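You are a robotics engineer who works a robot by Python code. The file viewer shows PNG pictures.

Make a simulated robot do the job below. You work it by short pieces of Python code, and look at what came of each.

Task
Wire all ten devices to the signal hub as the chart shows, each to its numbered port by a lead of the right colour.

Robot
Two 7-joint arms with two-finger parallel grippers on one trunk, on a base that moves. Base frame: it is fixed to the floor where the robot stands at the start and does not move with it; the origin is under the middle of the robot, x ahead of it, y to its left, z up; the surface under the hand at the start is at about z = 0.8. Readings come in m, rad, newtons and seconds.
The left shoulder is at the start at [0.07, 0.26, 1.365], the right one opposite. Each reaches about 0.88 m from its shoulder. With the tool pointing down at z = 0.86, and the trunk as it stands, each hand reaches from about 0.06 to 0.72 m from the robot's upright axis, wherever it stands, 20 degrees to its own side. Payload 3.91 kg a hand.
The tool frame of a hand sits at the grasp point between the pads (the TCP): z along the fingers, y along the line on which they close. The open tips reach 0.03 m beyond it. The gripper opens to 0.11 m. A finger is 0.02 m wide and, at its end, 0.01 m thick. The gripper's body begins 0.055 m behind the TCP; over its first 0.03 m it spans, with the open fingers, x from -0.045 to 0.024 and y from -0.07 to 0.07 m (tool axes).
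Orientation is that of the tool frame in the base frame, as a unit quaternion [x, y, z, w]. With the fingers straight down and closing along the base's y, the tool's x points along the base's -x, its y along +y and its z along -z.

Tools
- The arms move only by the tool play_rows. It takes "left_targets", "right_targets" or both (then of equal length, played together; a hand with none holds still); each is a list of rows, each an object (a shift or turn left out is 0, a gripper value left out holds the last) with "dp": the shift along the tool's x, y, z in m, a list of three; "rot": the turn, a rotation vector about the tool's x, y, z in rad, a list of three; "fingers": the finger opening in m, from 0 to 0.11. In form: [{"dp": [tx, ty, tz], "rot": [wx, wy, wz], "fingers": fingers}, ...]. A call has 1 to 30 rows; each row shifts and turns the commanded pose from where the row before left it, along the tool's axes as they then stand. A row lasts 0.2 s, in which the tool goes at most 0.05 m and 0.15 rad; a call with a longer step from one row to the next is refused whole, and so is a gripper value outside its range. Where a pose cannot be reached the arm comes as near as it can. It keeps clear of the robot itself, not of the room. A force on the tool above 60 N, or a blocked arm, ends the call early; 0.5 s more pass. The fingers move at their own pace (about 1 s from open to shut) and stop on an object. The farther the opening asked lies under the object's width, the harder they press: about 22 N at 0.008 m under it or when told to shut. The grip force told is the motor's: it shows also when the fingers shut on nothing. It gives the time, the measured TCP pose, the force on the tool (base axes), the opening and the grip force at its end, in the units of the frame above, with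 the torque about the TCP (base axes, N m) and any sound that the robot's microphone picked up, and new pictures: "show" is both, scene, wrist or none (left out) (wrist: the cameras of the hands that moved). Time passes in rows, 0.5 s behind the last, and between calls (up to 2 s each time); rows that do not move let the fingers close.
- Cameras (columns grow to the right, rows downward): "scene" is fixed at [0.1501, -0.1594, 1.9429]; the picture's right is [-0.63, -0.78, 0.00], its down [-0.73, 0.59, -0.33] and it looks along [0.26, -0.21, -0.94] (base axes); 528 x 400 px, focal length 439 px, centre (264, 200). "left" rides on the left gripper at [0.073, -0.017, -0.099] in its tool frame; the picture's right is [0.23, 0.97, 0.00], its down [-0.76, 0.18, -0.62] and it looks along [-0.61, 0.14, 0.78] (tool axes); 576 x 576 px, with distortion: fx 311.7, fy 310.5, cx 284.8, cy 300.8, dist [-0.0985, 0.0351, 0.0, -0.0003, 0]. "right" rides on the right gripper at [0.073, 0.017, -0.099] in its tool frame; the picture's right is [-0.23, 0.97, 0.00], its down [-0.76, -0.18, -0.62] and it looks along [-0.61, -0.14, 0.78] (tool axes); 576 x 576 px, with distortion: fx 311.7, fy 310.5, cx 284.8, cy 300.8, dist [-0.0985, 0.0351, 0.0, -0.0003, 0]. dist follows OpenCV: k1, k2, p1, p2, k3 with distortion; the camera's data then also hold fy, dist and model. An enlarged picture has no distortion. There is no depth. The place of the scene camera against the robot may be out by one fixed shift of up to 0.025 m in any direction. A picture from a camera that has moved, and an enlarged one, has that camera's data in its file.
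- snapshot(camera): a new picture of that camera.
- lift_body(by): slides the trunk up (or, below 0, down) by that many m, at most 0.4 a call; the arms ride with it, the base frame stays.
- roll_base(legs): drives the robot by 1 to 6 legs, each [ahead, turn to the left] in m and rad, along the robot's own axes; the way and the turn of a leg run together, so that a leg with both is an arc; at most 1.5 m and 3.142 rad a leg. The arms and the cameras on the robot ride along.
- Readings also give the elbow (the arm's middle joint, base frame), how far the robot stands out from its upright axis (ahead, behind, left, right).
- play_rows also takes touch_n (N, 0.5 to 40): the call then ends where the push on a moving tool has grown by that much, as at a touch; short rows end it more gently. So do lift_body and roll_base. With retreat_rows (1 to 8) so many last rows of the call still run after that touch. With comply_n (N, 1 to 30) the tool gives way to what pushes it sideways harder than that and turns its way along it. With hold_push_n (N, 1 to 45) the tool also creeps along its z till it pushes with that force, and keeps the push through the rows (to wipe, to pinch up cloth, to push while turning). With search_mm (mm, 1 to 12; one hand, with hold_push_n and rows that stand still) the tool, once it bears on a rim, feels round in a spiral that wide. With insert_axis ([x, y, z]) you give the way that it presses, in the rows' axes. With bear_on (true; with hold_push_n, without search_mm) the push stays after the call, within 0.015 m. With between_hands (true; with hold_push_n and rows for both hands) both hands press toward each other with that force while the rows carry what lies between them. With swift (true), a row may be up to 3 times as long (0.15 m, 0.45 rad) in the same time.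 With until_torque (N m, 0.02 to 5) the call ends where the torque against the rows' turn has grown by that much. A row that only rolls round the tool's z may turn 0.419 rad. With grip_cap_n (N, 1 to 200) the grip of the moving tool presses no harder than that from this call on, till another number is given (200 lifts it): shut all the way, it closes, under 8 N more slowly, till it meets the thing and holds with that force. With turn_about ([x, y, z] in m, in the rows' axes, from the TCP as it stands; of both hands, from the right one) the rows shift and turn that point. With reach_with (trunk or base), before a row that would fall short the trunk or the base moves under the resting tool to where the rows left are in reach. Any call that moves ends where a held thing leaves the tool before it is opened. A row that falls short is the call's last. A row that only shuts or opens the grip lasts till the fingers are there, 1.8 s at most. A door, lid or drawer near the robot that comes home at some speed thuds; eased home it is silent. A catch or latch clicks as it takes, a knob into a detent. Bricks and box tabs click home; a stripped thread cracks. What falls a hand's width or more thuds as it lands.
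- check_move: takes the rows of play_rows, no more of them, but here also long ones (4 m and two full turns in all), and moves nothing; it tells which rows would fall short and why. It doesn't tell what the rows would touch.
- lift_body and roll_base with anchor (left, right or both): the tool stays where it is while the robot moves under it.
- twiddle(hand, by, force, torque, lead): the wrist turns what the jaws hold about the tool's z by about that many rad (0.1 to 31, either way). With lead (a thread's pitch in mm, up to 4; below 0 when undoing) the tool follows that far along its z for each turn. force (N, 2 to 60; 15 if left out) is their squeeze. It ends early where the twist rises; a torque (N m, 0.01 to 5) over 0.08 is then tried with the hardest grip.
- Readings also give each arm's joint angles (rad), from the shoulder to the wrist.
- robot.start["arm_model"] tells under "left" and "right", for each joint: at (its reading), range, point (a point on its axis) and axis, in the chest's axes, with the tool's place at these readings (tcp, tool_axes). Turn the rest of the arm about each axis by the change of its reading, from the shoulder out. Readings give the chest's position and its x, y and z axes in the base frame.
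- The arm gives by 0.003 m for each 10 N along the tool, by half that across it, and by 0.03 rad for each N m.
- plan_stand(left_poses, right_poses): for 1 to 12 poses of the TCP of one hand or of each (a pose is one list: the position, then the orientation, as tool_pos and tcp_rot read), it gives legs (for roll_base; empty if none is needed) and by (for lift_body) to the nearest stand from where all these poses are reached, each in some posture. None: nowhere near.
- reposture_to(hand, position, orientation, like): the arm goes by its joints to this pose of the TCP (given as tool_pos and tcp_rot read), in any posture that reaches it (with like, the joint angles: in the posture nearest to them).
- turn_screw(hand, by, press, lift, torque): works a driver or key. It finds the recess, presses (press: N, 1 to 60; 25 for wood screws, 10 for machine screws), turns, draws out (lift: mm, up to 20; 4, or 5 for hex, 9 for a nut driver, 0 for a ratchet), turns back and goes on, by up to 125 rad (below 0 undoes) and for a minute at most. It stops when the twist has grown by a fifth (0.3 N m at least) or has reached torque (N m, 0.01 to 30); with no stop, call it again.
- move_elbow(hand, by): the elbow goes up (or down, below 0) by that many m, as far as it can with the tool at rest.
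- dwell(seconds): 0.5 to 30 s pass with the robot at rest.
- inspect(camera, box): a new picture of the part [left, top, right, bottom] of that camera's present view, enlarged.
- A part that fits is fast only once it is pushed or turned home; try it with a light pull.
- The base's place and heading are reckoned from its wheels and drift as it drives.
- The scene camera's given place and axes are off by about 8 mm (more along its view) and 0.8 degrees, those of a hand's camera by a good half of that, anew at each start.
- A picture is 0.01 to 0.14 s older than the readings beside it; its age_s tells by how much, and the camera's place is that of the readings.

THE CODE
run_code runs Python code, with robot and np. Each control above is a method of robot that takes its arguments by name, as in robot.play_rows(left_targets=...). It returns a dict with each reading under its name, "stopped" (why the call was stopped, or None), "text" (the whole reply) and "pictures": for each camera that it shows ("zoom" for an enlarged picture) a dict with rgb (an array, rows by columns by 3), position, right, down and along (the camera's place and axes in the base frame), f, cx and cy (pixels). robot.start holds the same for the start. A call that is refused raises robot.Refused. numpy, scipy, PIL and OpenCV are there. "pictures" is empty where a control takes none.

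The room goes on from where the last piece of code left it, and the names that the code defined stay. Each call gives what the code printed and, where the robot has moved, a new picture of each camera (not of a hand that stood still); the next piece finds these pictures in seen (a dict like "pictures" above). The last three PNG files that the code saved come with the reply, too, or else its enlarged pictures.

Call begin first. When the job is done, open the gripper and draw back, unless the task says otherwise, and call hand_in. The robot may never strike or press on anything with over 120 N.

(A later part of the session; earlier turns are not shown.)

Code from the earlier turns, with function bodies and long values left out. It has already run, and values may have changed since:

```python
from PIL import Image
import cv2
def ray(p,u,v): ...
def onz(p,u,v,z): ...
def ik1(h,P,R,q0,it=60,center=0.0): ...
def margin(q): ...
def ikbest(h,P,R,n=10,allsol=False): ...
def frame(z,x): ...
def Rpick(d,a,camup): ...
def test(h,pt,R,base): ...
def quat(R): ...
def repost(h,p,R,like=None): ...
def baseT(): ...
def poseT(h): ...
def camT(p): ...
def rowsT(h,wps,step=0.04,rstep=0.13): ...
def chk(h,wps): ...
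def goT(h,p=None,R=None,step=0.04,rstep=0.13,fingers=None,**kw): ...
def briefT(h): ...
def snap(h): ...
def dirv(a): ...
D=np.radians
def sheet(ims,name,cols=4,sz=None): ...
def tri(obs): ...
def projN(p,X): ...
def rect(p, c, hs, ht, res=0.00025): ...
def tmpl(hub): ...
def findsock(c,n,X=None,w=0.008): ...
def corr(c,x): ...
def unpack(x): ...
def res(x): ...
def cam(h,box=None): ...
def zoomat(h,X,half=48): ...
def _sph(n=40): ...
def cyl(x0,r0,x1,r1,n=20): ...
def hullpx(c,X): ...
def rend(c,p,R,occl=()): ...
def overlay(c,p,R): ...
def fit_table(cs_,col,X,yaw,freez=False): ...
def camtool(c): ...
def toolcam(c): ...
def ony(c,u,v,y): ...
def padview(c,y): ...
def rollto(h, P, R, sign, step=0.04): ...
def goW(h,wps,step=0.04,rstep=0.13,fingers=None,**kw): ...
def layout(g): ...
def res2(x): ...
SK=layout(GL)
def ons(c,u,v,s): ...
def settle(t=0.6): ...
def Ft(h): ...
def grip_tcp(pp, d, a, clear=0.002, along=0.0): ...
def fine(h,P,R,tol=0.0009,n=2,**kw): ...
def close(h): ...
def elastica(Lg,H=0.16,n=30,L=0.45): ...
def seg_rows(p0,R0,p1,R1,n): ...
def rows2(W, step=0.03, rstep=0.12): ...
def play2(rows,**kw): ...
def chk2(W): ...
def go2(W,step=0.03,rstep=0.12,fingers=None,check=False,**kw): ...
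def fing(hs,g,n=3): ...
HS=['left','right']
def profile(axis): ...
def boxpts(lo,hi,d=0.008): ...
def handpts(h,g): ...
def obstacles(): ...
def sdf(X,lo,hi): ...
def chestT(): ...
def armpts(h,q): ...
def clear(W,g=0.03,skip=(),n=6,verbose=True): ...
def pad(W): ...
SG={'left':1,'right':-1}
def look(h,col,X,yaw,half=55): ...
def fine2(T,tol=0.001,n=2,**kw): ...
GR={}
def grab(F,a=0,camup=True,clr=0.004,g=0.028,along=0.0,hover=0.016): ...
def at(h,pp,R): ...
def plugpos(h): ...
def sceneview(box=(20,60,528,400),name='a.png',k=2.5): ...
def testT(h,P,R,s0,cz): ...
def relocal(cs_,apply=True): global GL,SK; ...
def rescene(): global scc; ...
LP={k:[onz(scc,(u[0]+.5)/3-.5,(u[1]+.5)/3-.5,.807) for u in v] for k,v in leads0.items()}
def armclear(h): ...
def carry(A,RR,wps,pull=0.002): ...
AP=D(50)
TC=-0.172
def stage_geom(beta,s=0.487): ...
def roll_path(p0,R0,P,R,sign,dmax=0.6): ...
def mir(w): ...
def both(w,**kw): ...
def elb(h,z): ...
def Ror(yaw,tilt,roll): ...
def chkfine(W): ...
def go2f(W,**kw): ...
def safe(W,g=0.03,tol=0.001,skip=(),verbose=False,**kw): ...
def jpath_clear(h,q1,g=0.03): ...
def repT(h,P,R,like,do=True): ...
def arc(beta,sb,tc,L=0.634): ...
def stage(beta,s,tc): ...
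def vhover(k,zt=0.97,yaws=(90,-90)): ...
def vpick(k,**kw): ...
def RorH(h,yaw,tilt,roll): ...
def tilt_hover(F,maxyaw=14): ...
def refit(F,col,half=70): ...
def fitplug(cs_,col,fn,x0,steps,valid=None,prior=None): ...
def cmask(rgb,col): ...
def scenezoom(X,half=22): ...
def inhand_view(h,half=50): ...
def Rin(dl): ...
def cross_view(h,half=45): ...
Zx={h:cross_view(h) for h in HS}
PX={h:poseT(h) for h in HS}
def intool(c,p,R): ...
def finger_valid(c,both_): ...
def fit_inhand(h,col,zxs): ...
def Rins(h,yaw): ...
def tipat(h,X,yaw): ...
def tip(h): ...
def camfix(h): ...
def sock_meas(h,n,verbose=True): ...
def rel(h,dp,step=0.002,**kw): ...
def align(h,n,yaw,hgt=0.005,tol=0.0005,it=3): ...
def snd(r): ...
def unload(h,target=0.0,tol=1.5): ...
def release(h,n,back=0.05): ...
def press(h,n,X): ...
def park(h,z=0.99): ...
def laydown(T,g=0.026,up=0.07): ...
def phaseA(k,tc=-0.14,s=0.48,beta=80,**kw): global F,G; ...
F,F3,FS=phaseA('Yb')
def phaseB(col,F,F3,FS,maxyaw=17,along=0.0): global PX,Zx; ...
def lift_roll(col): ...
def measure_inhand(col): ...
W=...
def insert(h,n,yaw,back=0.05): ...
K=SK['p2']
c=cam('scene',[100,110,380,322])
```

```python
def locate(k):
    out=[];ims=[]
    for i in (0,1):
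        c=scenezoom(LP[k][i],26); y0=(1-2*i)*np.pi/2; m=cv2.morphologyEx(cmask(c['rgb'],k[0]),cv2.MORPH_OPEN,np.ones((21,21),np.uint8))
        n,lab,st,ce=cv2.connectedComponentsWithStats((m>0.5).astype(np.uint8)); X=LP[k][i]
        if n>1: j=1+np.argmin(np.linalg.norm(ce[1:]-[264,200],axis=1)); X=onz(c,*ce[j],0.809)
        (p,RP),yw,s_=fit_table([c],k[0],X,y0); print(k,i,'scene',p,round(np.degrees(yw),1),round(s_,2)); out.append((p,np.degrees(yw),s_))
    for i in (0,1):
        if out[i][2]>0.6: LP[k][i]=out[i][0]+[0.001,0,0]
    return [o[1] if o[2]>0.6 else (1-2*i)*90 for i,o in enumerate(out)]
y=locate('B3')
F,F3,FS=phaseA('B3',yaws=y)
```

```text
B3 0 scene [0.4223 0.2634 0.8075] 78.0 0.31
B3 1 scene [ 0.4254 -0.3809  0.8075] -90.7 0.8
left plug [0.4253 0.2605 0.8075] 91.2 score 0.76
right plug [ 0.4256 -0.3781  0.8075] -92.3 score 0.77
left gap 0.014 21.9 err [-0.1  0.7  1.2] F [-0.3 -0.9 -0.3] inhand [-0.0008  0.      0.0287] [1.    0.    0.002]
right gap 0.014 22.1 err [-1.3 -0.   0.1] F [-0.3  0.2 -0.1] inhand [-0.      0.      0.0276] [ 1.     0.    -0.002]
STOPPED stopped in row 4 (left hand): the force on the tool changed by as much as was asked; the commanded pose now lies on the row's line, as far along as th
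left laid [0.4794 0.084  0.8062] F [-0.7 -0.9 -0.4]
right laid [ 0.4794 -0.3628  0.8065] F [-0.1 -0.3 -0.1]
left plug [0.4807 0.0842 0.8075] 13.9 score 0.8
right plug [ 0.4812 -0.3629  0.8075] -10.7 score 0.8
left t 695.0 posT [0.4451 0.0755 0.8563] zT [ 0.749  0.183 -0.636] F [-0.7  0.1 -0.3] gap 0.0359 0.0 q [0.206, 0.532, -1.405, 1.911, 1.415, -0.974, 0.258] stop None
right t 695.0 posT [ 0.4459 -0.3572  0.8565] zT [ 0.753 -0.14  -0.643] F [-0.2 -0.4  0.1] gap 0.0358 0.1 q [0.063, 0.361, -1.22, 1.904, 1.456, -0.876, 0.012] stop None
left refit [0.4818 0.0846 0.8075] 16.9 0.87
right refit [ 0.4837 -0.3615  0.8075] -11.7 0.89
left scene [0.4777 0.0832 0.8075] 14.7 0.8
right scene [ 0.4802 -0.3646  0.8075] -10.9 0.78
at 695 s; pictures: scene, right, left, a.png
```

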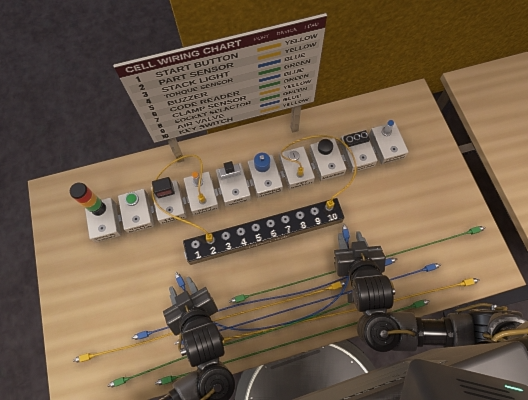

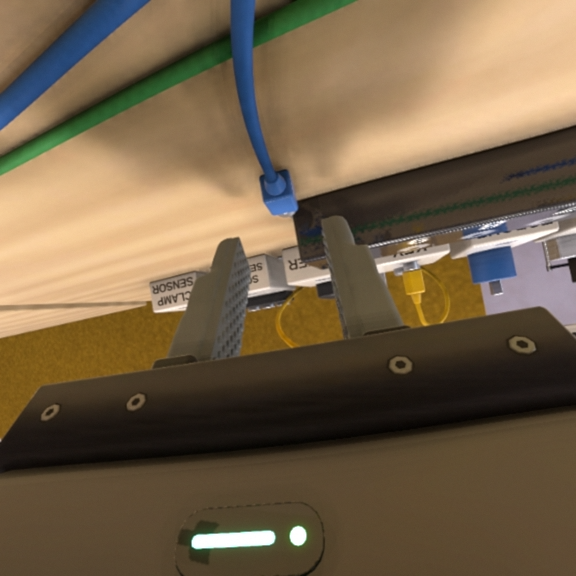

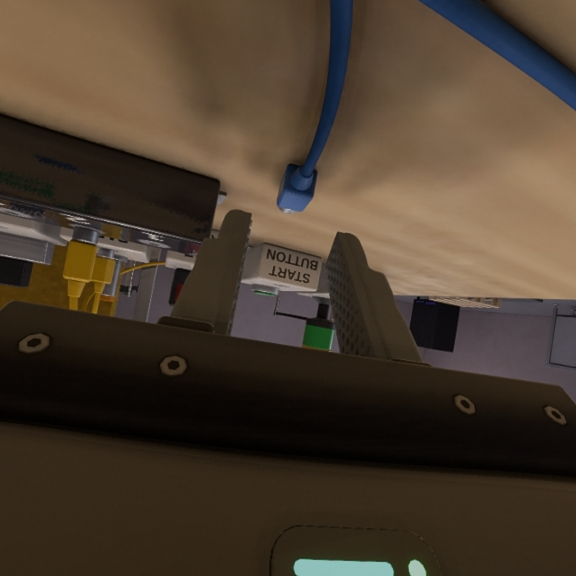

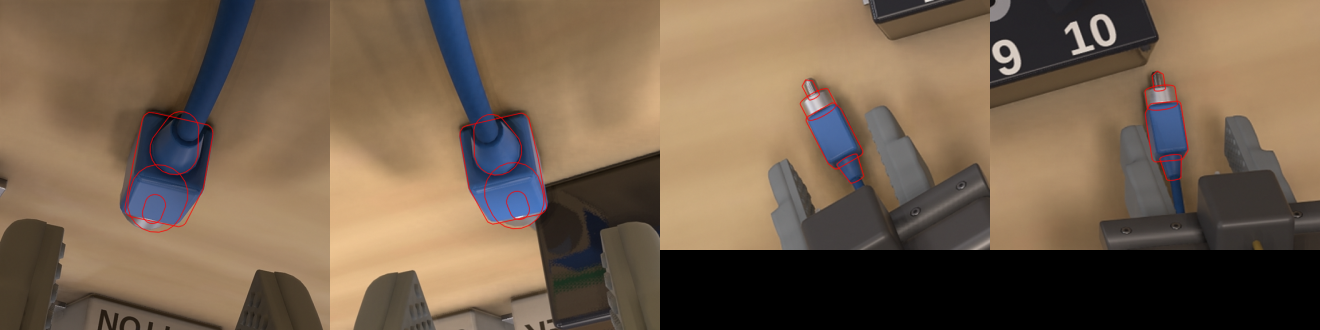

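```python
phaseB('B',F,F3,FS)
def behind(tl,tr,yl,yr,zl=0.95,zr=0.95,s=0.725):
    tm=0.5*(tl+tr); 
    W={'left':[at('left',[0.60,0.5*(tl-0.075),1.10],RorH('left',yl,15,180)),tipat('left',[0.66,tl,1.05],yl),tipat('left',[s,tl,1.04],yl),tipat('left',[s,tl,zl],yl)],
       'right':[at('right',[0.60,0.5*(tr-0.269),1.10],RorH('right',-yr,15,180)),tipat('right',[0.66,tr,1.05],yr),tipat('right',[s,tr,1.04],yr),tipat('right',[s,tr,zr],yr)]}
    safe(W,0.015,step=0.02); settle()
behind(-0.115,-0.31,-5,5,0.945,0.965)
K=SK['air']
safe({'left':[tipat('left',K+[0,0,0.09],0),tipat('left',K+[0,0,0.008],0)],'right':[tipat('right',[0.66,-0.32,0.965],5),tipat('right',[0.62,-0.32,0.95],5)]},0.015,step=0.015,verbose=True); settle()
def sv(name='b.png',box=(100,100,400,327)): Image.fromarray(cam('scene',box)['rgb']).save(name)
sv()
```

```text
left gap 0.014 22.3 err [1.1 1.5 0.8] F [0.2 0.5 0.3] inhand [0.0042 0.     0.0288] [-0.645  0.     0.764]
right gap 0.0141 21.7 err [-0.8  0.4 -0.9] F [ 0.6 -0.5  0.1] inhand [0.0016 0.     0.0294] [-0.643  0.     0.766]
left inhand [0.0044 0.     0.0273] angle 40.0 was [0.0042 0.     0.0288] 40.2
right inhand [0.0019 0.     0.0284] angle 38.9 was [0.0016 0.     0.0294] 40.0
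  clear left [(0.024, 'airtop'), (0.0264, 'air'), (0.0451, 'part')] arm (0.12, 'plug_p2')
  clear right [(0.0835, 'chart'), (0.0958, 'plug_key'), (0.0972, 'plug_p10')] arm (0.17, 'chart')
  hands apart 0.095
at 731 s; pictures: scene, right, left, a.png, b.png
```

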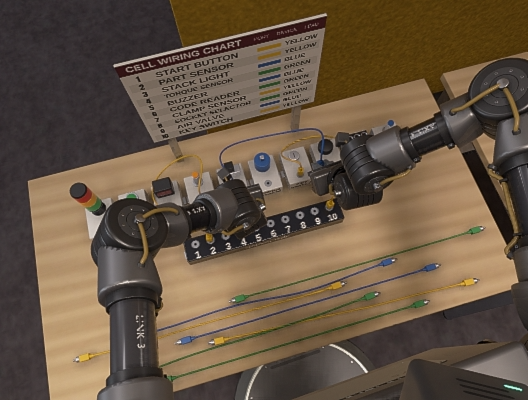

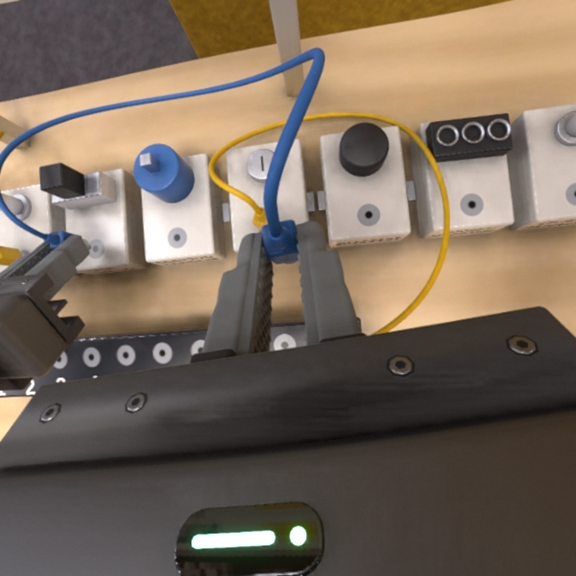

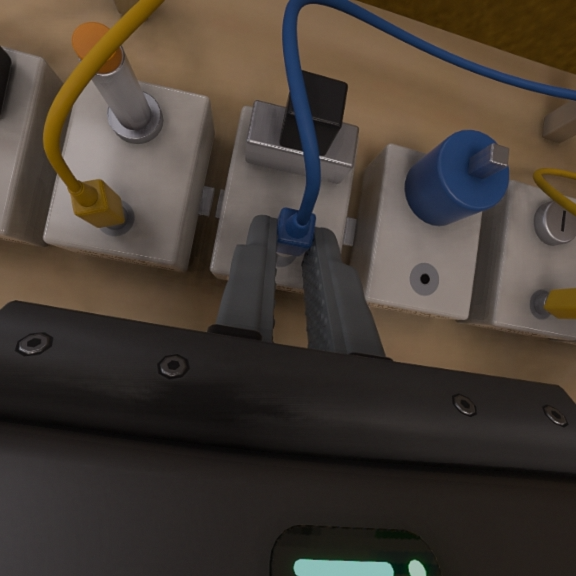

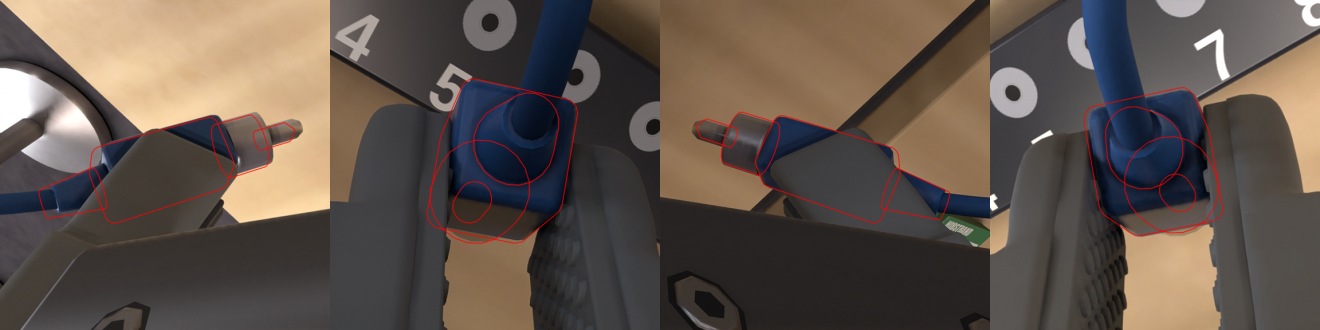

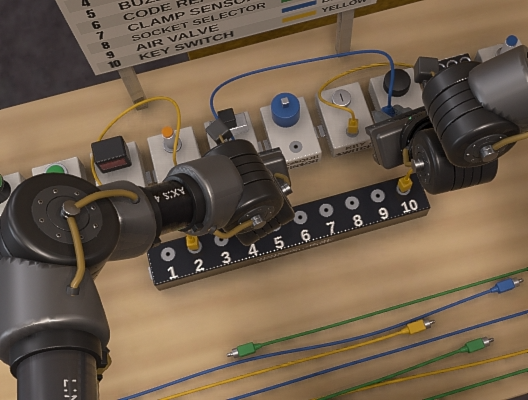

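```python
insert('left','air',0); park('left')
K=SK['p9']
safe({'right':[tipat('right',[0.56,-0.298,0.94],0),tipat('right',K+[-0.005,0,0.05],0),tipat('right',K+[0,0,0.007],0)]},0.015,step=0.012,verbose=True); settle()
insert('right','p9',0); park('right'); sv()
```

```text
seen ['torque'] shift [ 0.  -0.3  0.2] res 0.0
  align err mm [ 0.4  0.2 -4.6] ang 0.2
  seen ['torque'] shift [ 0.  -0.5  0.3] res 0.1
  align err mm [-0.2 -0.4 -0.1] ang 0.2
  entry [-1.2 -0.7 -2.7] [0.2 0.4 3.5]
    [ 0.4 -0.9 -2.8] [-0.3  1.2  5.8] 
    [-0.4  0.1 -4.8] [-1.3 -0.   9.2] 
    [-0.3  0.6 -5.2] [-0.1  0.8 12. ] 
    [ 0.3  0.4 -6.9] [-1.3  1.   8.8] 
    [-0.7  0.1 -9.6] [-1.3 -0.9  8.9] ['heard: snap']
    [-0.7 -0.  -9.6] [-1.9 -0.3 13.3] 
air snap True
  pull test F [ 0.1 -0.1 -2.3] rise mm 0.2
  clear right [(0.0125, 'plug_p10'), (0.028, 'hub'), (0.069, 'table')] arm (0.149, 'plug_p10')
  hands apart 0.257
  seen ['torque', 'buzzer', 'p5', 'p7'] shift [-0.3  0.6 -1.4] res 0.5
  align err mm [-0.6 -0.4 -4.2] ang 0.2
  seen ['torque', 'buzzer', 'p5', 'p7'] shift [-1.3  2.  -0.2] res 0.6
  align err mm [ 0.5 -0.   0.3] ang 0.2
  seen ['torque', 'buzzer', 'p5', 'p7'] shift [-1.4  1.9 -0.2] res 0.7
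  align err mm [0.5 0.  0.2] ang 0.2
  entry [ 1.  -1.2 -2.3] [-0.6 -0.5  3.4]
    [ 1.  -1.  -2.7] [-2.1 -0.6  6.3] 
    [ 0.3 -1.5 -4.4] [-0.9 -1.5  7.6] 
    [ 1.3 -1.6 -5.3] [-2.3 -2.2 11.9] 
    [ 1.2 -1.4 -8.2] [-0.  -0.7  8.7] ['heard: snap']
    [ 0.9 -1.3 -9.4] [-0.8 -1.3 11.8] 
    [ 0.8 -1.6 -9.6] [-0.7  0.2 18.6] 
p9 snap True
  pull test F [-1.3 -0.1 -2.6] rise mm 0.2
at 779 s; pictures: scene, right, left, b.png
```

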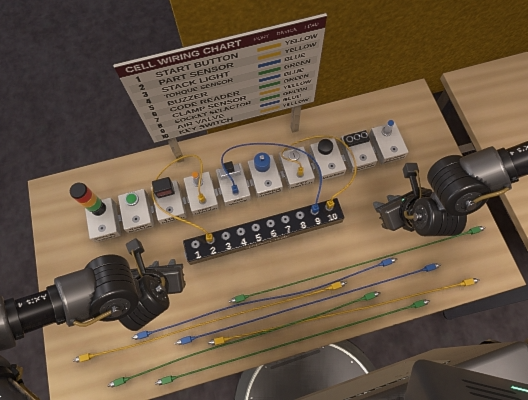

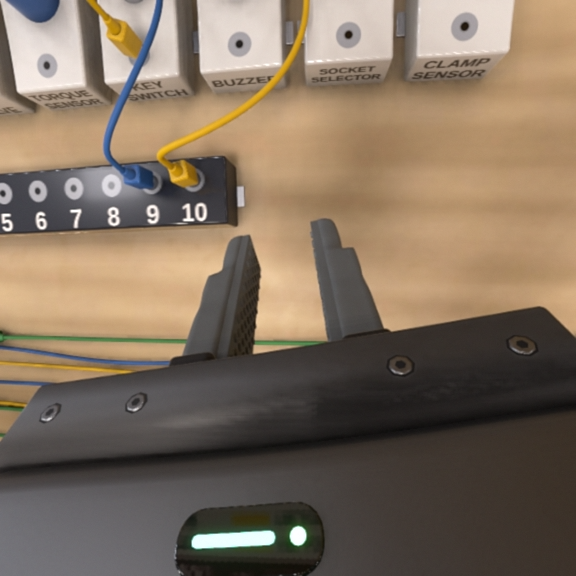

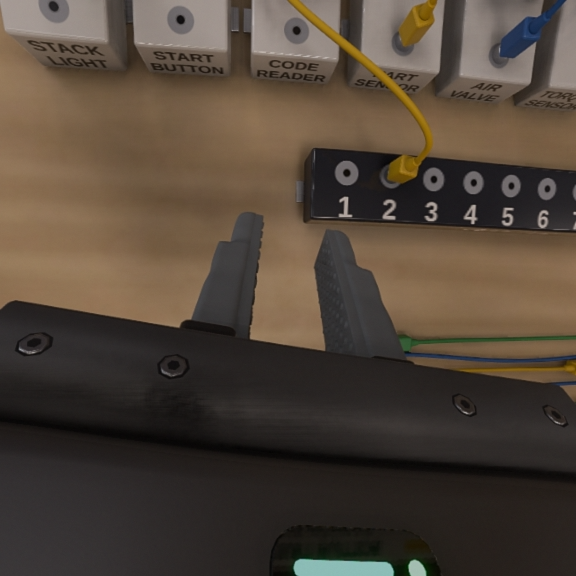

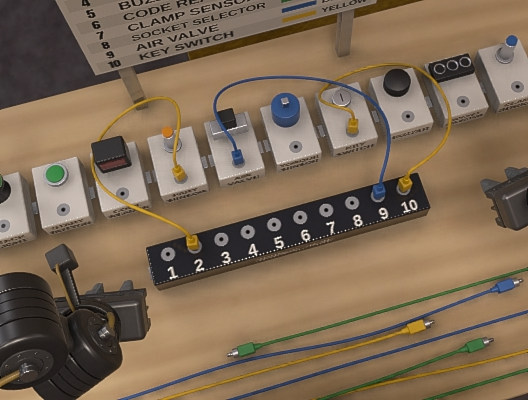

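```python
LP['G1'][1]=LP['G1'][1]+[0,0.006,0]
y=locate('G1')
F,F3,FS=phaseA('G1',yaws=y)
```

```text
G1 0 scene [ 0.3955 -0.0528  0.8075] 90.9 0.82
G1 1 scene [ 0.396  -0.6933  0.8075] -88.4 0.82
left plug [ 0.3985 -0.0523  0.8075] 91.3 score 0.8
right plug [ 0.3966 -0.6904  0.8075] -90.9 score 0.79
left gap 0.0141 22.2 err [-1.9 -0.1  0.9] F [-0.1 -0.2  0.7] inhand [0.     0.     0.0284] [1. 0. 0.]
right gap 0.014 21.6 err [-1.1 -0.8 -0.5] F [-0.3 -0.8  1.3] inhand [-0.0007  0.      0.027 ] [ 1.     0.    -0.001]
left laid [0.4803 0.0819 0.8079] F [-0.4 -0.2 -0.9]
STOPPED stopped in row 4 (right hand): the force on the tool changed by as much as was asked; the commanded pose now lies on the row's line, as far along as t
right laid [ 0.481  -0.3637  0.8078] F [-0.3  0.3  0.2]
left plug [0.4803 0.0836 0.8075] 13.7 score 0.83
right plug [ 0.4795 -0.3641  0.8075] -11.1 score 0.81
left t 813.7 posT [0.4461 0.0748 0.857 ] zT [ 0.743  0.179 -0.645] F [-0.5 -0.  -1.1] gap 0.0358 0.0 q [0.284, 0.545, -1.524, 1.895, 1.463, -1.016, 0.302] stop None
right t 813.7 posT [ 0.4456 -0.3593  0.8571] zT [ 0.753 -0.149 -0.641] F [ 0.5 -0.6 -0.3] gap 0.036 0.2 q [0.061, 0.36, -1.223, 1.894, 1.459, -0.874, 0.017] stop None
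left refit [0.4854 0.0853 0.8075] 16.3 0.9
right refit [ 0.4823 -0.3653  0.8075] -12.2 0.9
left scene [0.4791 0.0829 0.8075] 14.8 0.81
right scene [ 0.4788 -0.3659  0.8075] -12.1 0.77
at 814 s; pictures: scene, right, left, a.png
```

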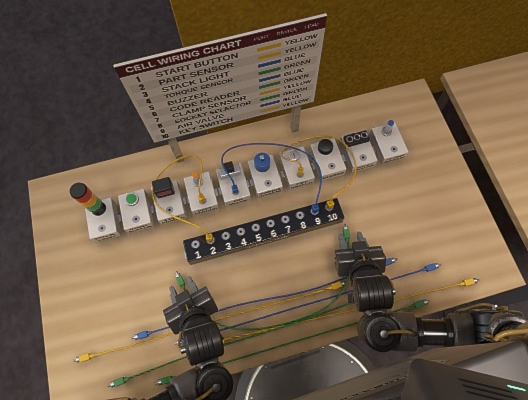

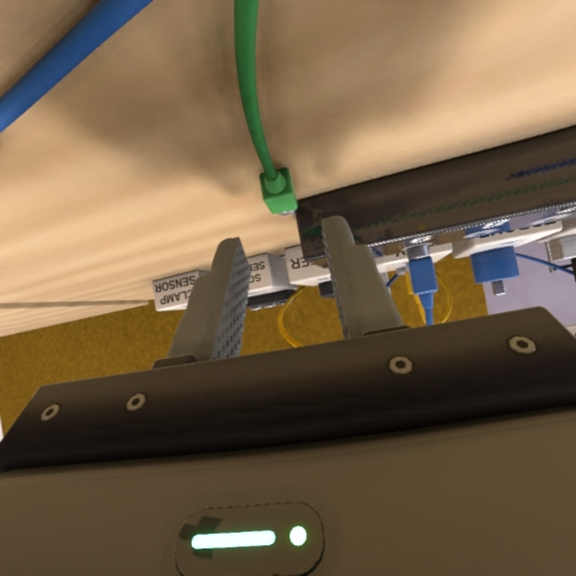

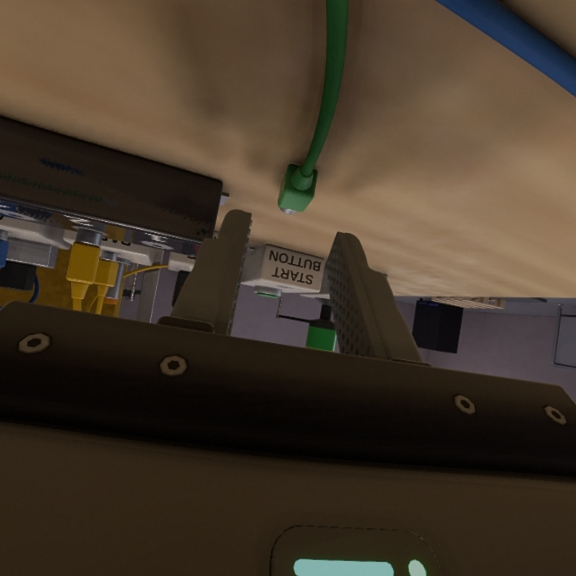

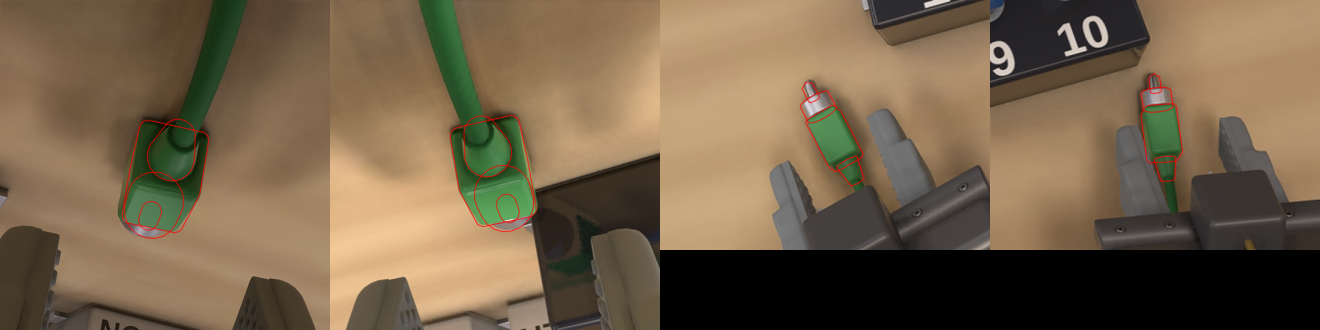

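```python
phaseB('G',F,F3,FS)
behind(-0.01,-0.203,-5,3,0.98,0.965)
K=SK['torque']
safe({'right':[tipat('right',K+[0,0,0.11],0),tipat('right',K+[0,0,0.008],0)],'left':[tipat('left',[0.66,-0.01,0.98],-5),tipat('left',[0.62,-0.01,0.97],-5)]},0.015,step=0.015,verbose=True); settle(); sv()
```

```text
left gap 0.0141 22.2 err [ 0.1 -0.9  1.1] F [0.4 0.6 1.1] inhand [0.0035 0.     0.0302] [-0.644  0.     0.765]
right gap 0.0141 21.9 err [ 0.5  0.2 -0.9] F [-0.7  0.5 -0.1] inhand [0.0024 0.     0.0284] [-0.643  0.     0.765]
left inhand [0.0011 0.     0.0297] angle 40.7 was [0.0035 0.     0.0302] 40.1
right inhand [0.002  0.     0.0266] angle 40.8 was [0.0024 0.     0.0284] 40.1
  clear right [(0.0197, 'torquetop'), (0.0273, 'torque'), (0.0456, 'air')] arm (0.119, 'plug_p9')
  clear left [(0.0838, 'chart'), (0.1006, 'codetop'), (0.1011, 'parttop')] arm (0.176, 'chart')
  hands apart 0.086
at 844 s; pictures: scene, right, left, a.png, b.png
```

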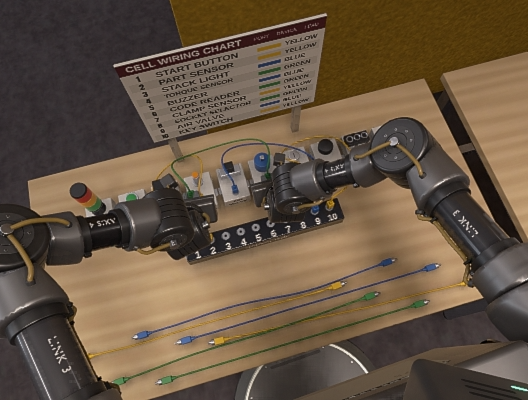

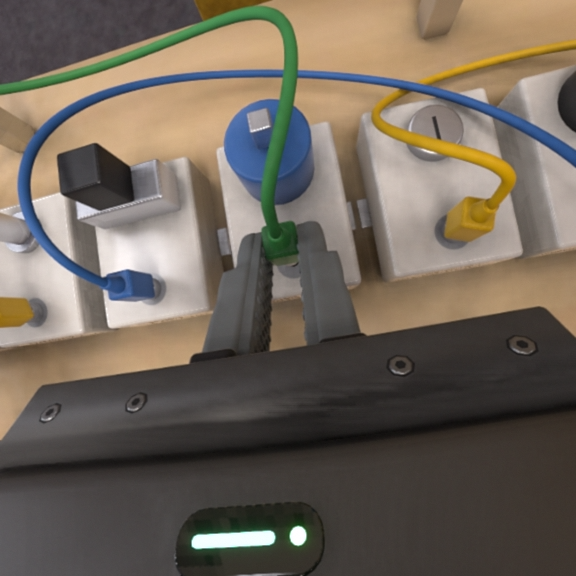

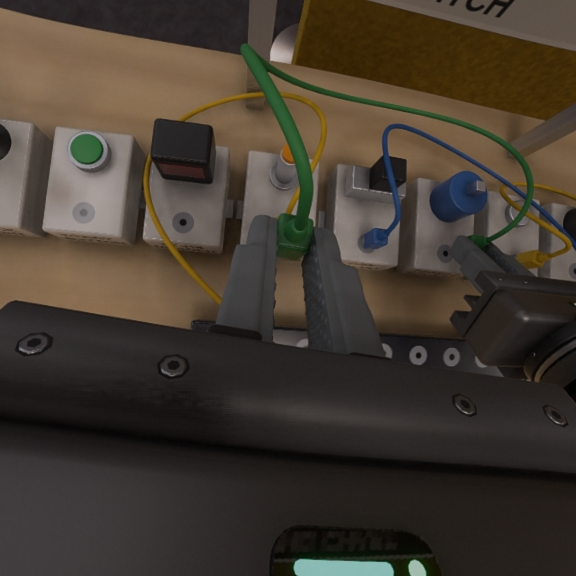

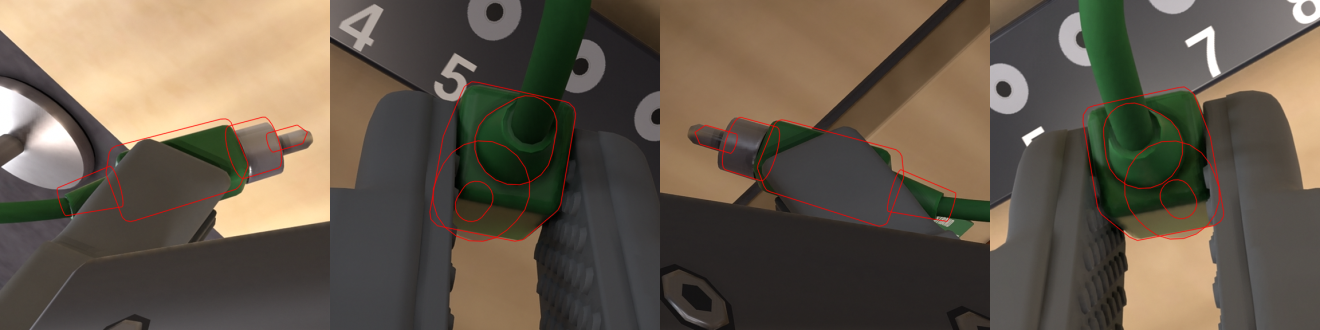

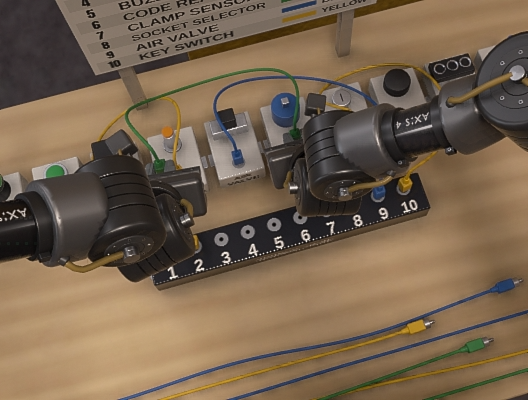

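```python
insert('right','torque',0); park('right')
K=SK['p4']
safe({'left':[tipat('left',[0.57,-0.095,0.95],0),tipat('left',K+[-0.005,0,0.05],0),tipat('left',K+[0,0,0.007],0)]},0.015,step=0.012,verbose=True); settle()
insert('left','p4',0); park('left'); sv()
```

```text
no sockets seen
  align err mm [-0.8 -0.9 -2.9] ang 0.4
no sockets seen
  align err mm [ 0.5 -0.1  0.4] ang 0.4
no sockets seen
  align err mm [0.5 0.  0.4] ang 0.4
  entry [-0.2 -0.9 -0.8] [-0.   0.3  2.8]
    [ 0.3 -0.6 -2.3] [-1.3  0.3  3.6] 
    [ 0.7 -0.8 -4.4] [-0.3 -0.3  7.3] 
    [-0.5  0.1 -5.1] [-0.9 -1.8 10.1] 
    [ 0.5  0.1 -6.9] [ 0.1 -0.4  8. ] 
    [-0.6 -0.1 -8.2] [-1.7 -1.5  9. ] ['heard: snap']
    [-0.5 -0.3 -8.3] [-1.2 -1.  10.6] 
    [ 0.5 -0.3 -9.8] [-0.5  0.8 15.4] 
torque snap True
  pull test F [ 1.8  1.9 -2.6] rise mm 1.5
  clear left [(0.0293, 'hub'), (0.0507, 'plug_p2'), (0.0703, 'table')] arm (0.159, 'plug_p2')
  hands apart 0.211
  seen ['p3', 'p6', 'p7', 'p8'] shift [ 0.4 -0.9  0. ] res 0.2
  align err mm [ 0.8  1.5 -1.7] ang 0.2
  seen ['p3', 'p6', 'p7', 'p8'] shift [0.3 0.6 0.5] res 0.2
  align err mm [-0.1 -0.3  0.9] ang 0.2
  entry [-0.  -0.9 -1.1] [-1.5 -0.8  3.2]
    [-1.5 -0.6 -1.8] [-0.2 -0.8  4.7] 
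    [-0.1 -2.  -4.5] [-1.8 -1.3  5.2] 
    [-0.4  0.5 -3.8] [-1.1 -0.   9.2] 
    [-0.8 -0.9 -5.1] [-0.6  0.2 11.5] 
    [ 1.4 -0.7 -8.8] [-1.7  1.1  9.1] ['heard: snap']
    [ 0.1 -1.7 -9.8] [-1.6 -0.7 12.7] 
p4 snap True
  pull test F [ 1.6 -1.  -0.2] rise mm 0.4
at 897 s; pictures: scene, right, left, b.png
```

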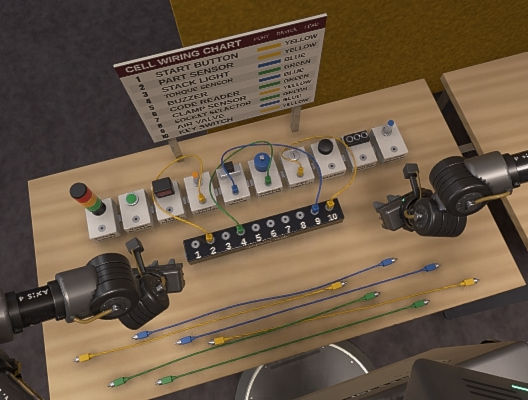

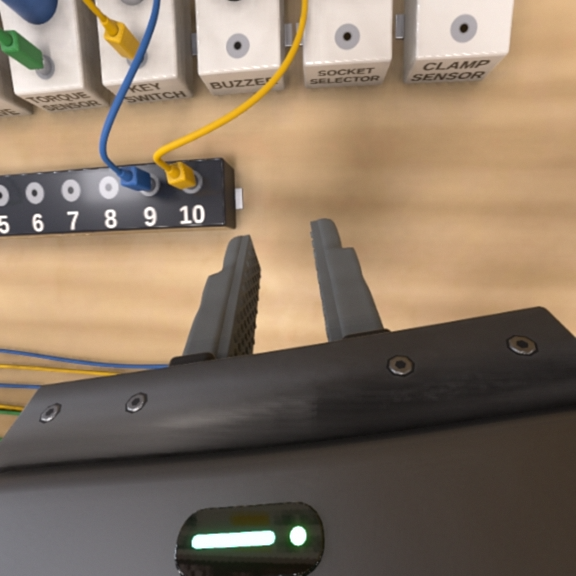

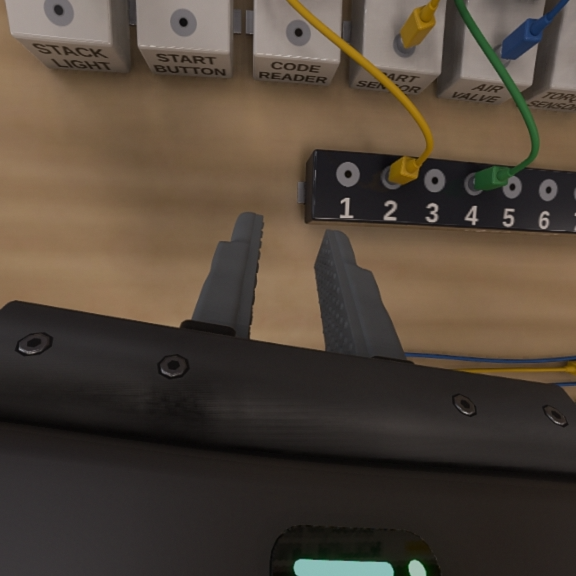

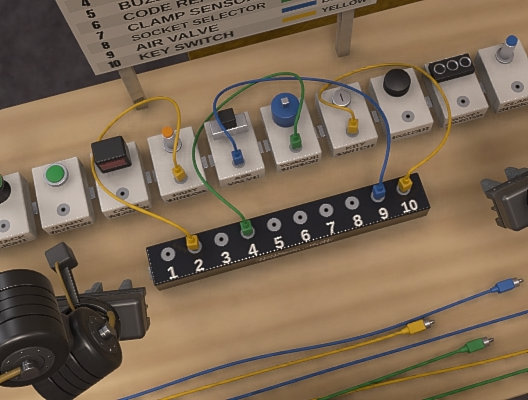

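```python
cs=cam('scene',(100,100,400,327)); cr=cam('right'); cl=cam('left')
def tri_curve(c1,pts1,c2,pts2):
    pts2=np.array(pts2,float); t=np.linspace(0,len(pts2)-1,150); P2=np.c_[np.interp(t,range(len(pts2)),pts2[:,0]),np.interp(t,range(len(pts2)),pts2[:,1])]
    D2=np.array([ray(c2,*u) for u in P2]); b=c2['position']-c1['position']
    for u in pts1:
        d=ray(c1,*u); n=np.cross(d,D2); e=np.abs(n@b)/np.linalg.norm(n,axis=1); j=e.argmin(); print(u,tri([(c1,*u),(c2,*P2[j])]).round(3),round(e[j]*1000,1))
tri_curve(cs,[(420,168),(432,158),(440,149),(447,135),(449,125),(449,112)],cr,[(157,158),(165,148),(200,133),(250,103),(275,80),(292,55),(301,30),(305,0)])
tri_curve(cs,[(185,228),(160,215),(135,203),(115,190),(102,175),(95,160)],cl,[(430,150),(425,128),(405,100),(375,70),(335,40),(305,15),(292,0)])
tri_curve(cs,[(235,212),(218,196),(205,180),(198,160)],cl,[(534,150),(530,120),(515,90),(495,58),(475,30),(460,0)])
```

```text
(420, 168) [ 0.552 -0.352  0.924] 0.0
(432, 158) [ 0.561 -0.373  0.925] 0.0
(440, 149) [ 0.574 -0.39   0.916] 0.1
(447, 135) [ 0.598 -0.413  0.898] 0.3
(449, 125) [ 0.616 -0.425  0.887] 0.4
(449, 112) [ 0.639 -0.435  0.878] 0.1
(185, 228) [ 0.566 -0.016  0.902] 0.2
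(160, 215) [0.59  0.012 0.913] 0.1
(135, 203) [0.622 0.044 0.9  ] 0.1
(115, 190) [0.657 0.07  0.879] 0.2
(102, 175) [0.687 0.08  0.858] 19.3
(95, 160) [0.717 0.083 0.832] 39.6
(235, 212) [ 0.566 -0.089  0.912] 0.3
(218, 196) [ 0.594 -0.072  0.914] 0.2
(205, 180) [ 0.627 -0.059  0.901] 0.0
(198, 160) [ 0.671 -0.056  0.874] 0.1
at 897 s; pictures: 1249_zoom.png
```

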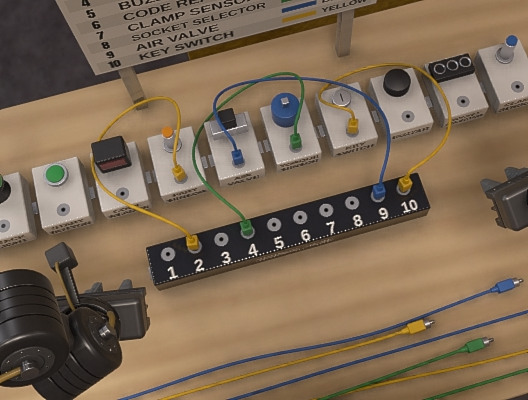

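```python
y=locate('B2')
F,F3,FS=phaseA('B2',yaws=y)
```

```text
B2 0 scene [0.3758 0.1999 0.8075] 90.1 0.78
B2 1 scene [ 0.3804 -0.4399  0.8075] -86.1 0.81
left plug [0.378  0.1994 0.8075] 91.3 score 0.74
right plug [ 0.3809 -0.4366  0.8075] -88.5 score 0.8
left gap 0.014 21.4 err [-0.7  0.8  0.1] F [ 0.1  0.4 -0.1] inhand [-0.0009  0.      0.0276] [1.    0.    0.003]
right gap 0.0139 22.2 err [-1.4  0.5  0.4] F [0.  0.8 0.8] inhand [0.0005 0.     0.0279] [1.    0.    0.002]
STOPPED stopped in row 4 (left hand): the force on the tool changed by as much as was asked; the commanded pose now lies on the row's line, as far along as th
left laid [0.4786 0.0837 0.8078] F [-0.5  0.2  1.4]
STOPPED stopped in row 3 (right hand): the force on the tool changed by as much as was asked; the commanded pose now lies on the row's line, as far along as t
right laid [ 0.4794 -0.3647  0.8082] F [-1.2  0.6  1.1]
left plug [0.4797 0.0846 0.8075] 15.7 score 0.81
right plug [ 0.482  -0.3661  0.8075] -11.5 score 0.8
left t 931.0 posT [0.4461 0.0763 0.8572] zT [ 0.745  0.185 -0.641] F [-0.4 -0.5  0.1] gap 0.0361 0.0 q [0.274, 0.548, -1.506, 1.895, 1.452, -1.007, 0.309] stop None
right t 931.0 posT [ 0.4451 -0.3565  0.8587] zT [ 0.753 -0.151 -0.64 ] F [-0.2  0.2 -0.1] gap 0.036 0.1 q [0.052, 0.347, -1.204, 1.899, 1.461, -0.869, -0.002] stop None
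left refit [0.4815 0.0851 0.8075] 17.6 0.9
right refit [ 0.4888 -0.3656  0.8075] -10.6 0.94
left scene [0.4775 0.0837 0.8075] 15.7 0.79
right scene [ 0.4802 -0.3665  0.8075] -11.5 0.8
at 931 s; pictures: scene, right, left, a.png
```

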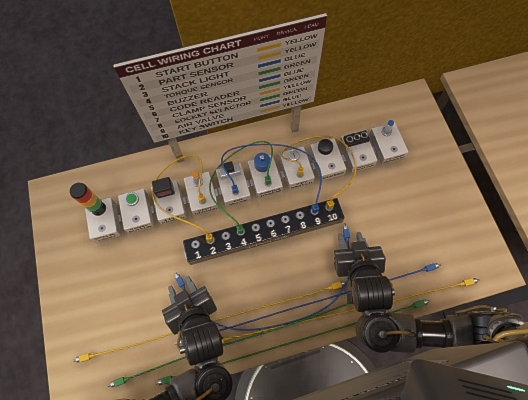

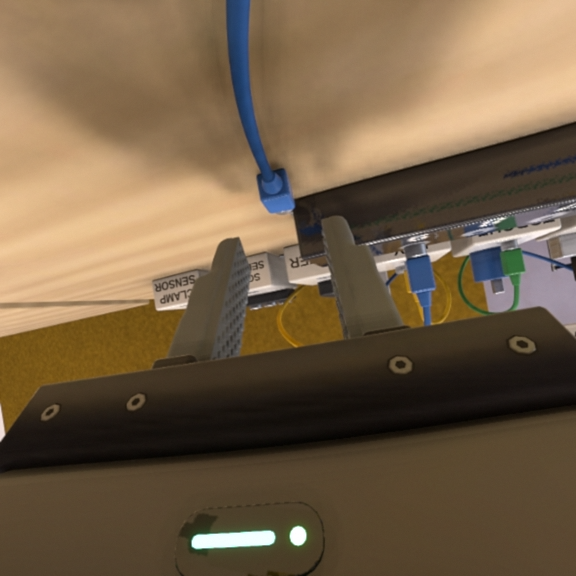

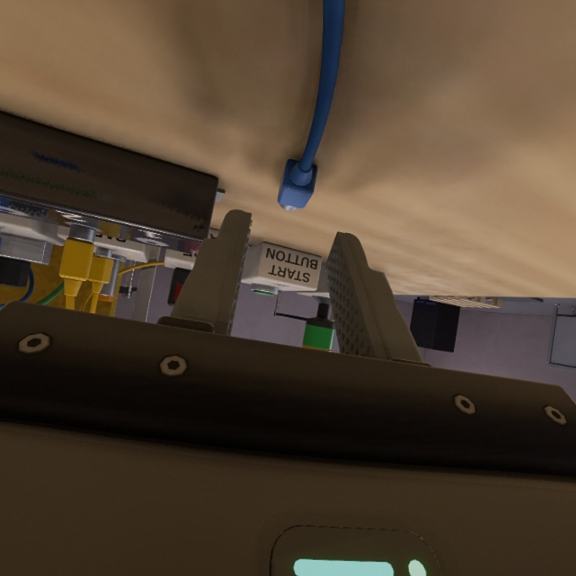

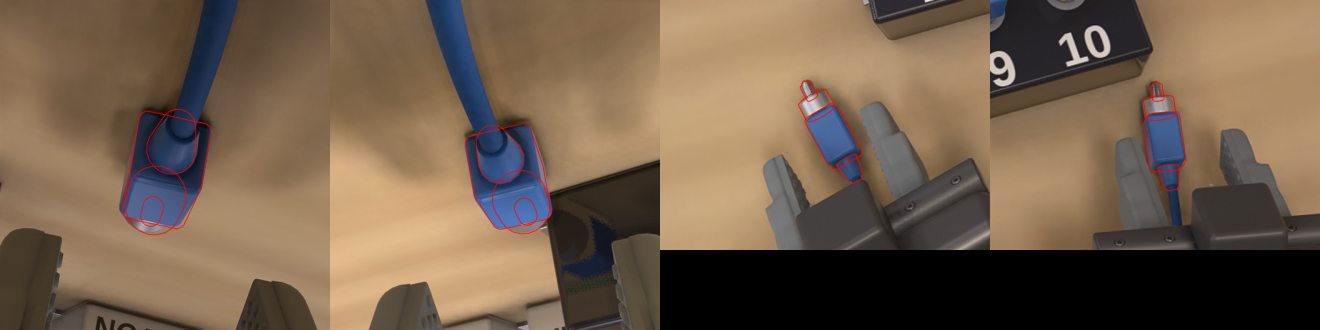

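```python
phaseB('B',F,F3,FS)
behind(-0.16,-0.385,-8,15,0.98,0.96)
K=SK['buzzer']
safe({'right':[tipat('right',K+[0,0,0.11],27),tipat('right',K+[0,0,0.008],27)],'left':[tipat('left',[0.66,-0.15,0.98],-5),tipat('left',[0.62,-0.14,0.97],-5)]},0.015,step=0.012,verbose=True); settle(); sv(box=(160,90,460,317)); briefT('right')
```

```text
left gap 0.0139 22.0 err [ 1.4 -0.6 -1.2] F [0.5 0.  0.2] inhand [0.0026 0.     0.0276] [-0.646  0.     0.764]
right gap 0.0139 21.8 err [-0.7 -1.8 -0.1] F [ 0.9 -0.1 -0.7] inhand [0.0024 0.     0.0295] [-0.648  0.     0.762]
left inhand [0.0029 0.     0.027 ] angle 39.5 was [0.0026 0.     0.0276] 40.2
right inhand [0.0022 0.     0.0287] angle 36.6 was [0.0024 0.     0.0295] 40.4
  clear right [(0.0196, 'buzzertop'), (0.0295, 'buzzer'), (0.0453, 'socket')] arm (0.133, 'plug_p10')
  clear left [(0.0809, 'chart'), (0.088, 'airtop'), (0.0954, 'torquetop')] arm (0.17, 'chart')
  hands apart 0.141
right t 966.6 posT [ 0.6524 -0.3905  0.8995] zT [ 0.528  0.27  -0.805] F [-0.4 -0.1 -0.6] gap 0.0139 21.6 q [1.349, 0.651, -2.143, 1.592, -0.248, -0.44, -1.279] stop None
at 967 s; pictures: scene, right, left, a.png, b.png
```

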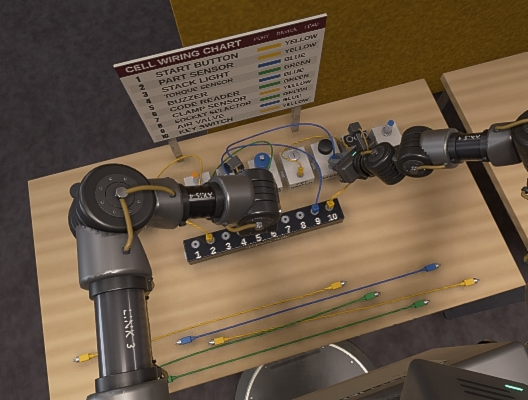

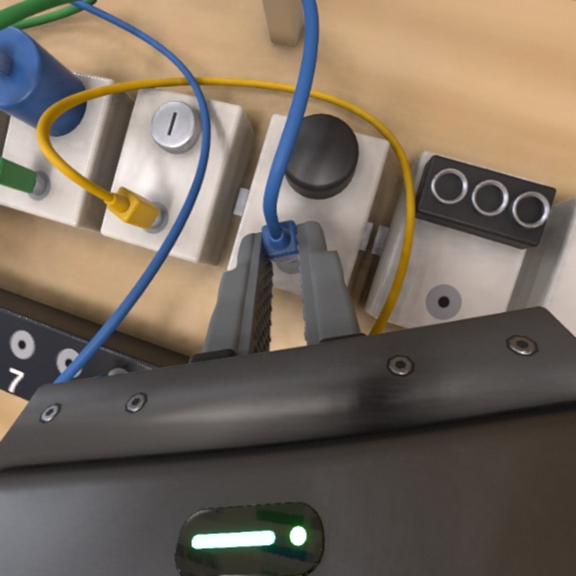

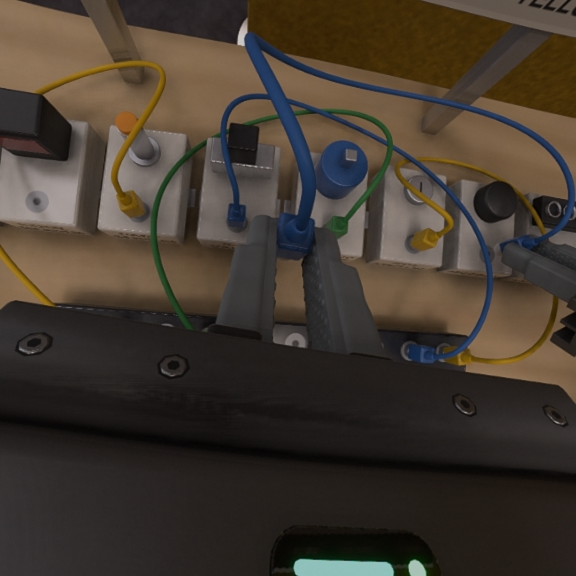

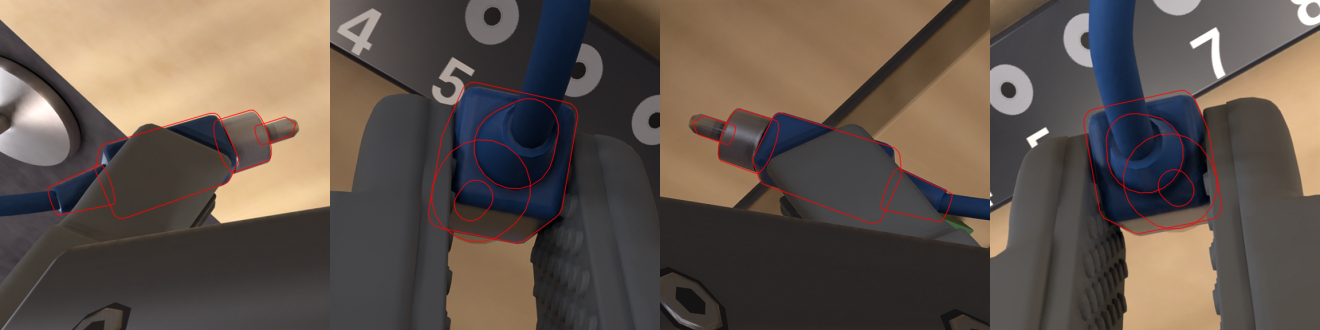

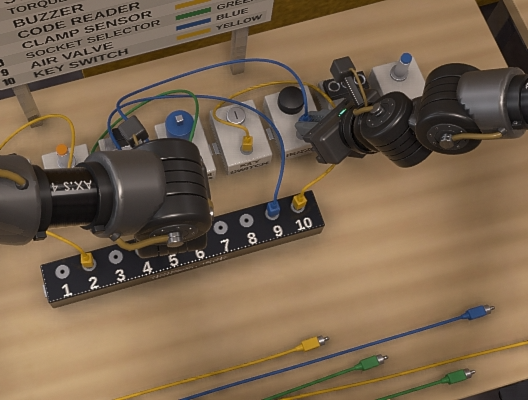

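```python
def park(h,z=1.0):
    p,R=poseT(h); t=TC+SG[h]*0.26
    safe({h:[(np.array([p[0]-0.015,p[1],0.995]),R),([0.49,0.5*(p[1]+t),z],Rpick(dirv(D(-15*SG[h])),D(30),True)),([0.48,t,z],Rpick(dirv(D(-10*SG[h])),D(30),True))]},step=0.025)
insert('right','buzzer',27); park('right')
K=SK['p5']
safe({'left':[tipat('left',[0.555,-0.14,0.96],0),tipat('left',K+[-0.005,0,0.05],0),tipat('left',K+[0,0,0.007],0)]},0.015,step=0.012,verbose=True); settle()
insert('left','p5',0); park('left'); sv()
```

```text
no sockets seen
  align err mm [-3.1 -0.7 -1.9] ang 0.3
  seen ['socket', 'p7'] shift [-0.4  0.4 -0.1] res 0.1
  align err mm [ 0.8  1.  -0.8] ang 0.3
  seen ['p7'] shift [-1.4 -0.3  0.2] res 0.1
  align err mm [ 0.5 -0.1 -0.3] ang 0.3
no sockets seen
  align err mm [ 0.1 -1.4  0.1] ang 0.3
  entry [ 0.1 -0.7 -1.4] [ 1.1 -0.6  4. ]
    [-0.5 -0.2 -2.7] [ 0.1 -0.4  4. ] 
    [-0.2  0.2 -5.1] [ 2.1 -1.5  6.5] 
    [-0.5 -0.3 -4.1] [-1.  -2.   9.6] 
    [ 0.1 -0.9 -5.2] [-1.1 -2.  12.3] 
    [-0.2  0.4 -9. ] [-0.6 -2.   9. ] ['heard: snap']
    [-0.1  0.4 -9. ] [-0.4 -0.6 12.4] 
buzzer snap True
  pull test F [ 0.2  0.2 -2.3] rise mm 0.0
  clear left [(0.0125, 'plug_p4'), (0.0262, 'hub'), (0.0672, 'table')] arm (0.147, 'plug_p4')
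  hands apart 0.167
  seen ['p3', 'p7', 'p8'] shift [ 0.8 -0.2 -0.4] res 0.2
  align err mm [ 0.1 -1.7 -1.5] ang 0.2
  seen ['p3', 'p7', 'p8'] shift [-1.1 -0.1  1.8] res 0.2
  align err mm [ 0.  -0.   0.2] ang 0.2
  entry [ 1.2  0.6 -2.8] [ 1.  -1.9  1.8]
    [ 2.2 -0.2 -4.2] [-0.  -0.4  4.8] 
    [ 1.9  0.1 -4.5] [-1.5  0.1  7.7] 
    [ 2.5 -0.7 -6.9] [-0.5  0.5 10.7] 
    [ 1.5  0.2 -9. ] [0.6 0.4 8.6] 
    [  0.9   0.8 -11.6] [-0.5  0.6  8.2] ['heard: snap']
    [  1.    0.9 -11.5] [-0.9 -0.8 13.7] 
p5 snap True
  pull test F [-1.1  0.3 -3.3] rise mm 0.1
at 1017 s; pictures: scene, right, left, b.png
```

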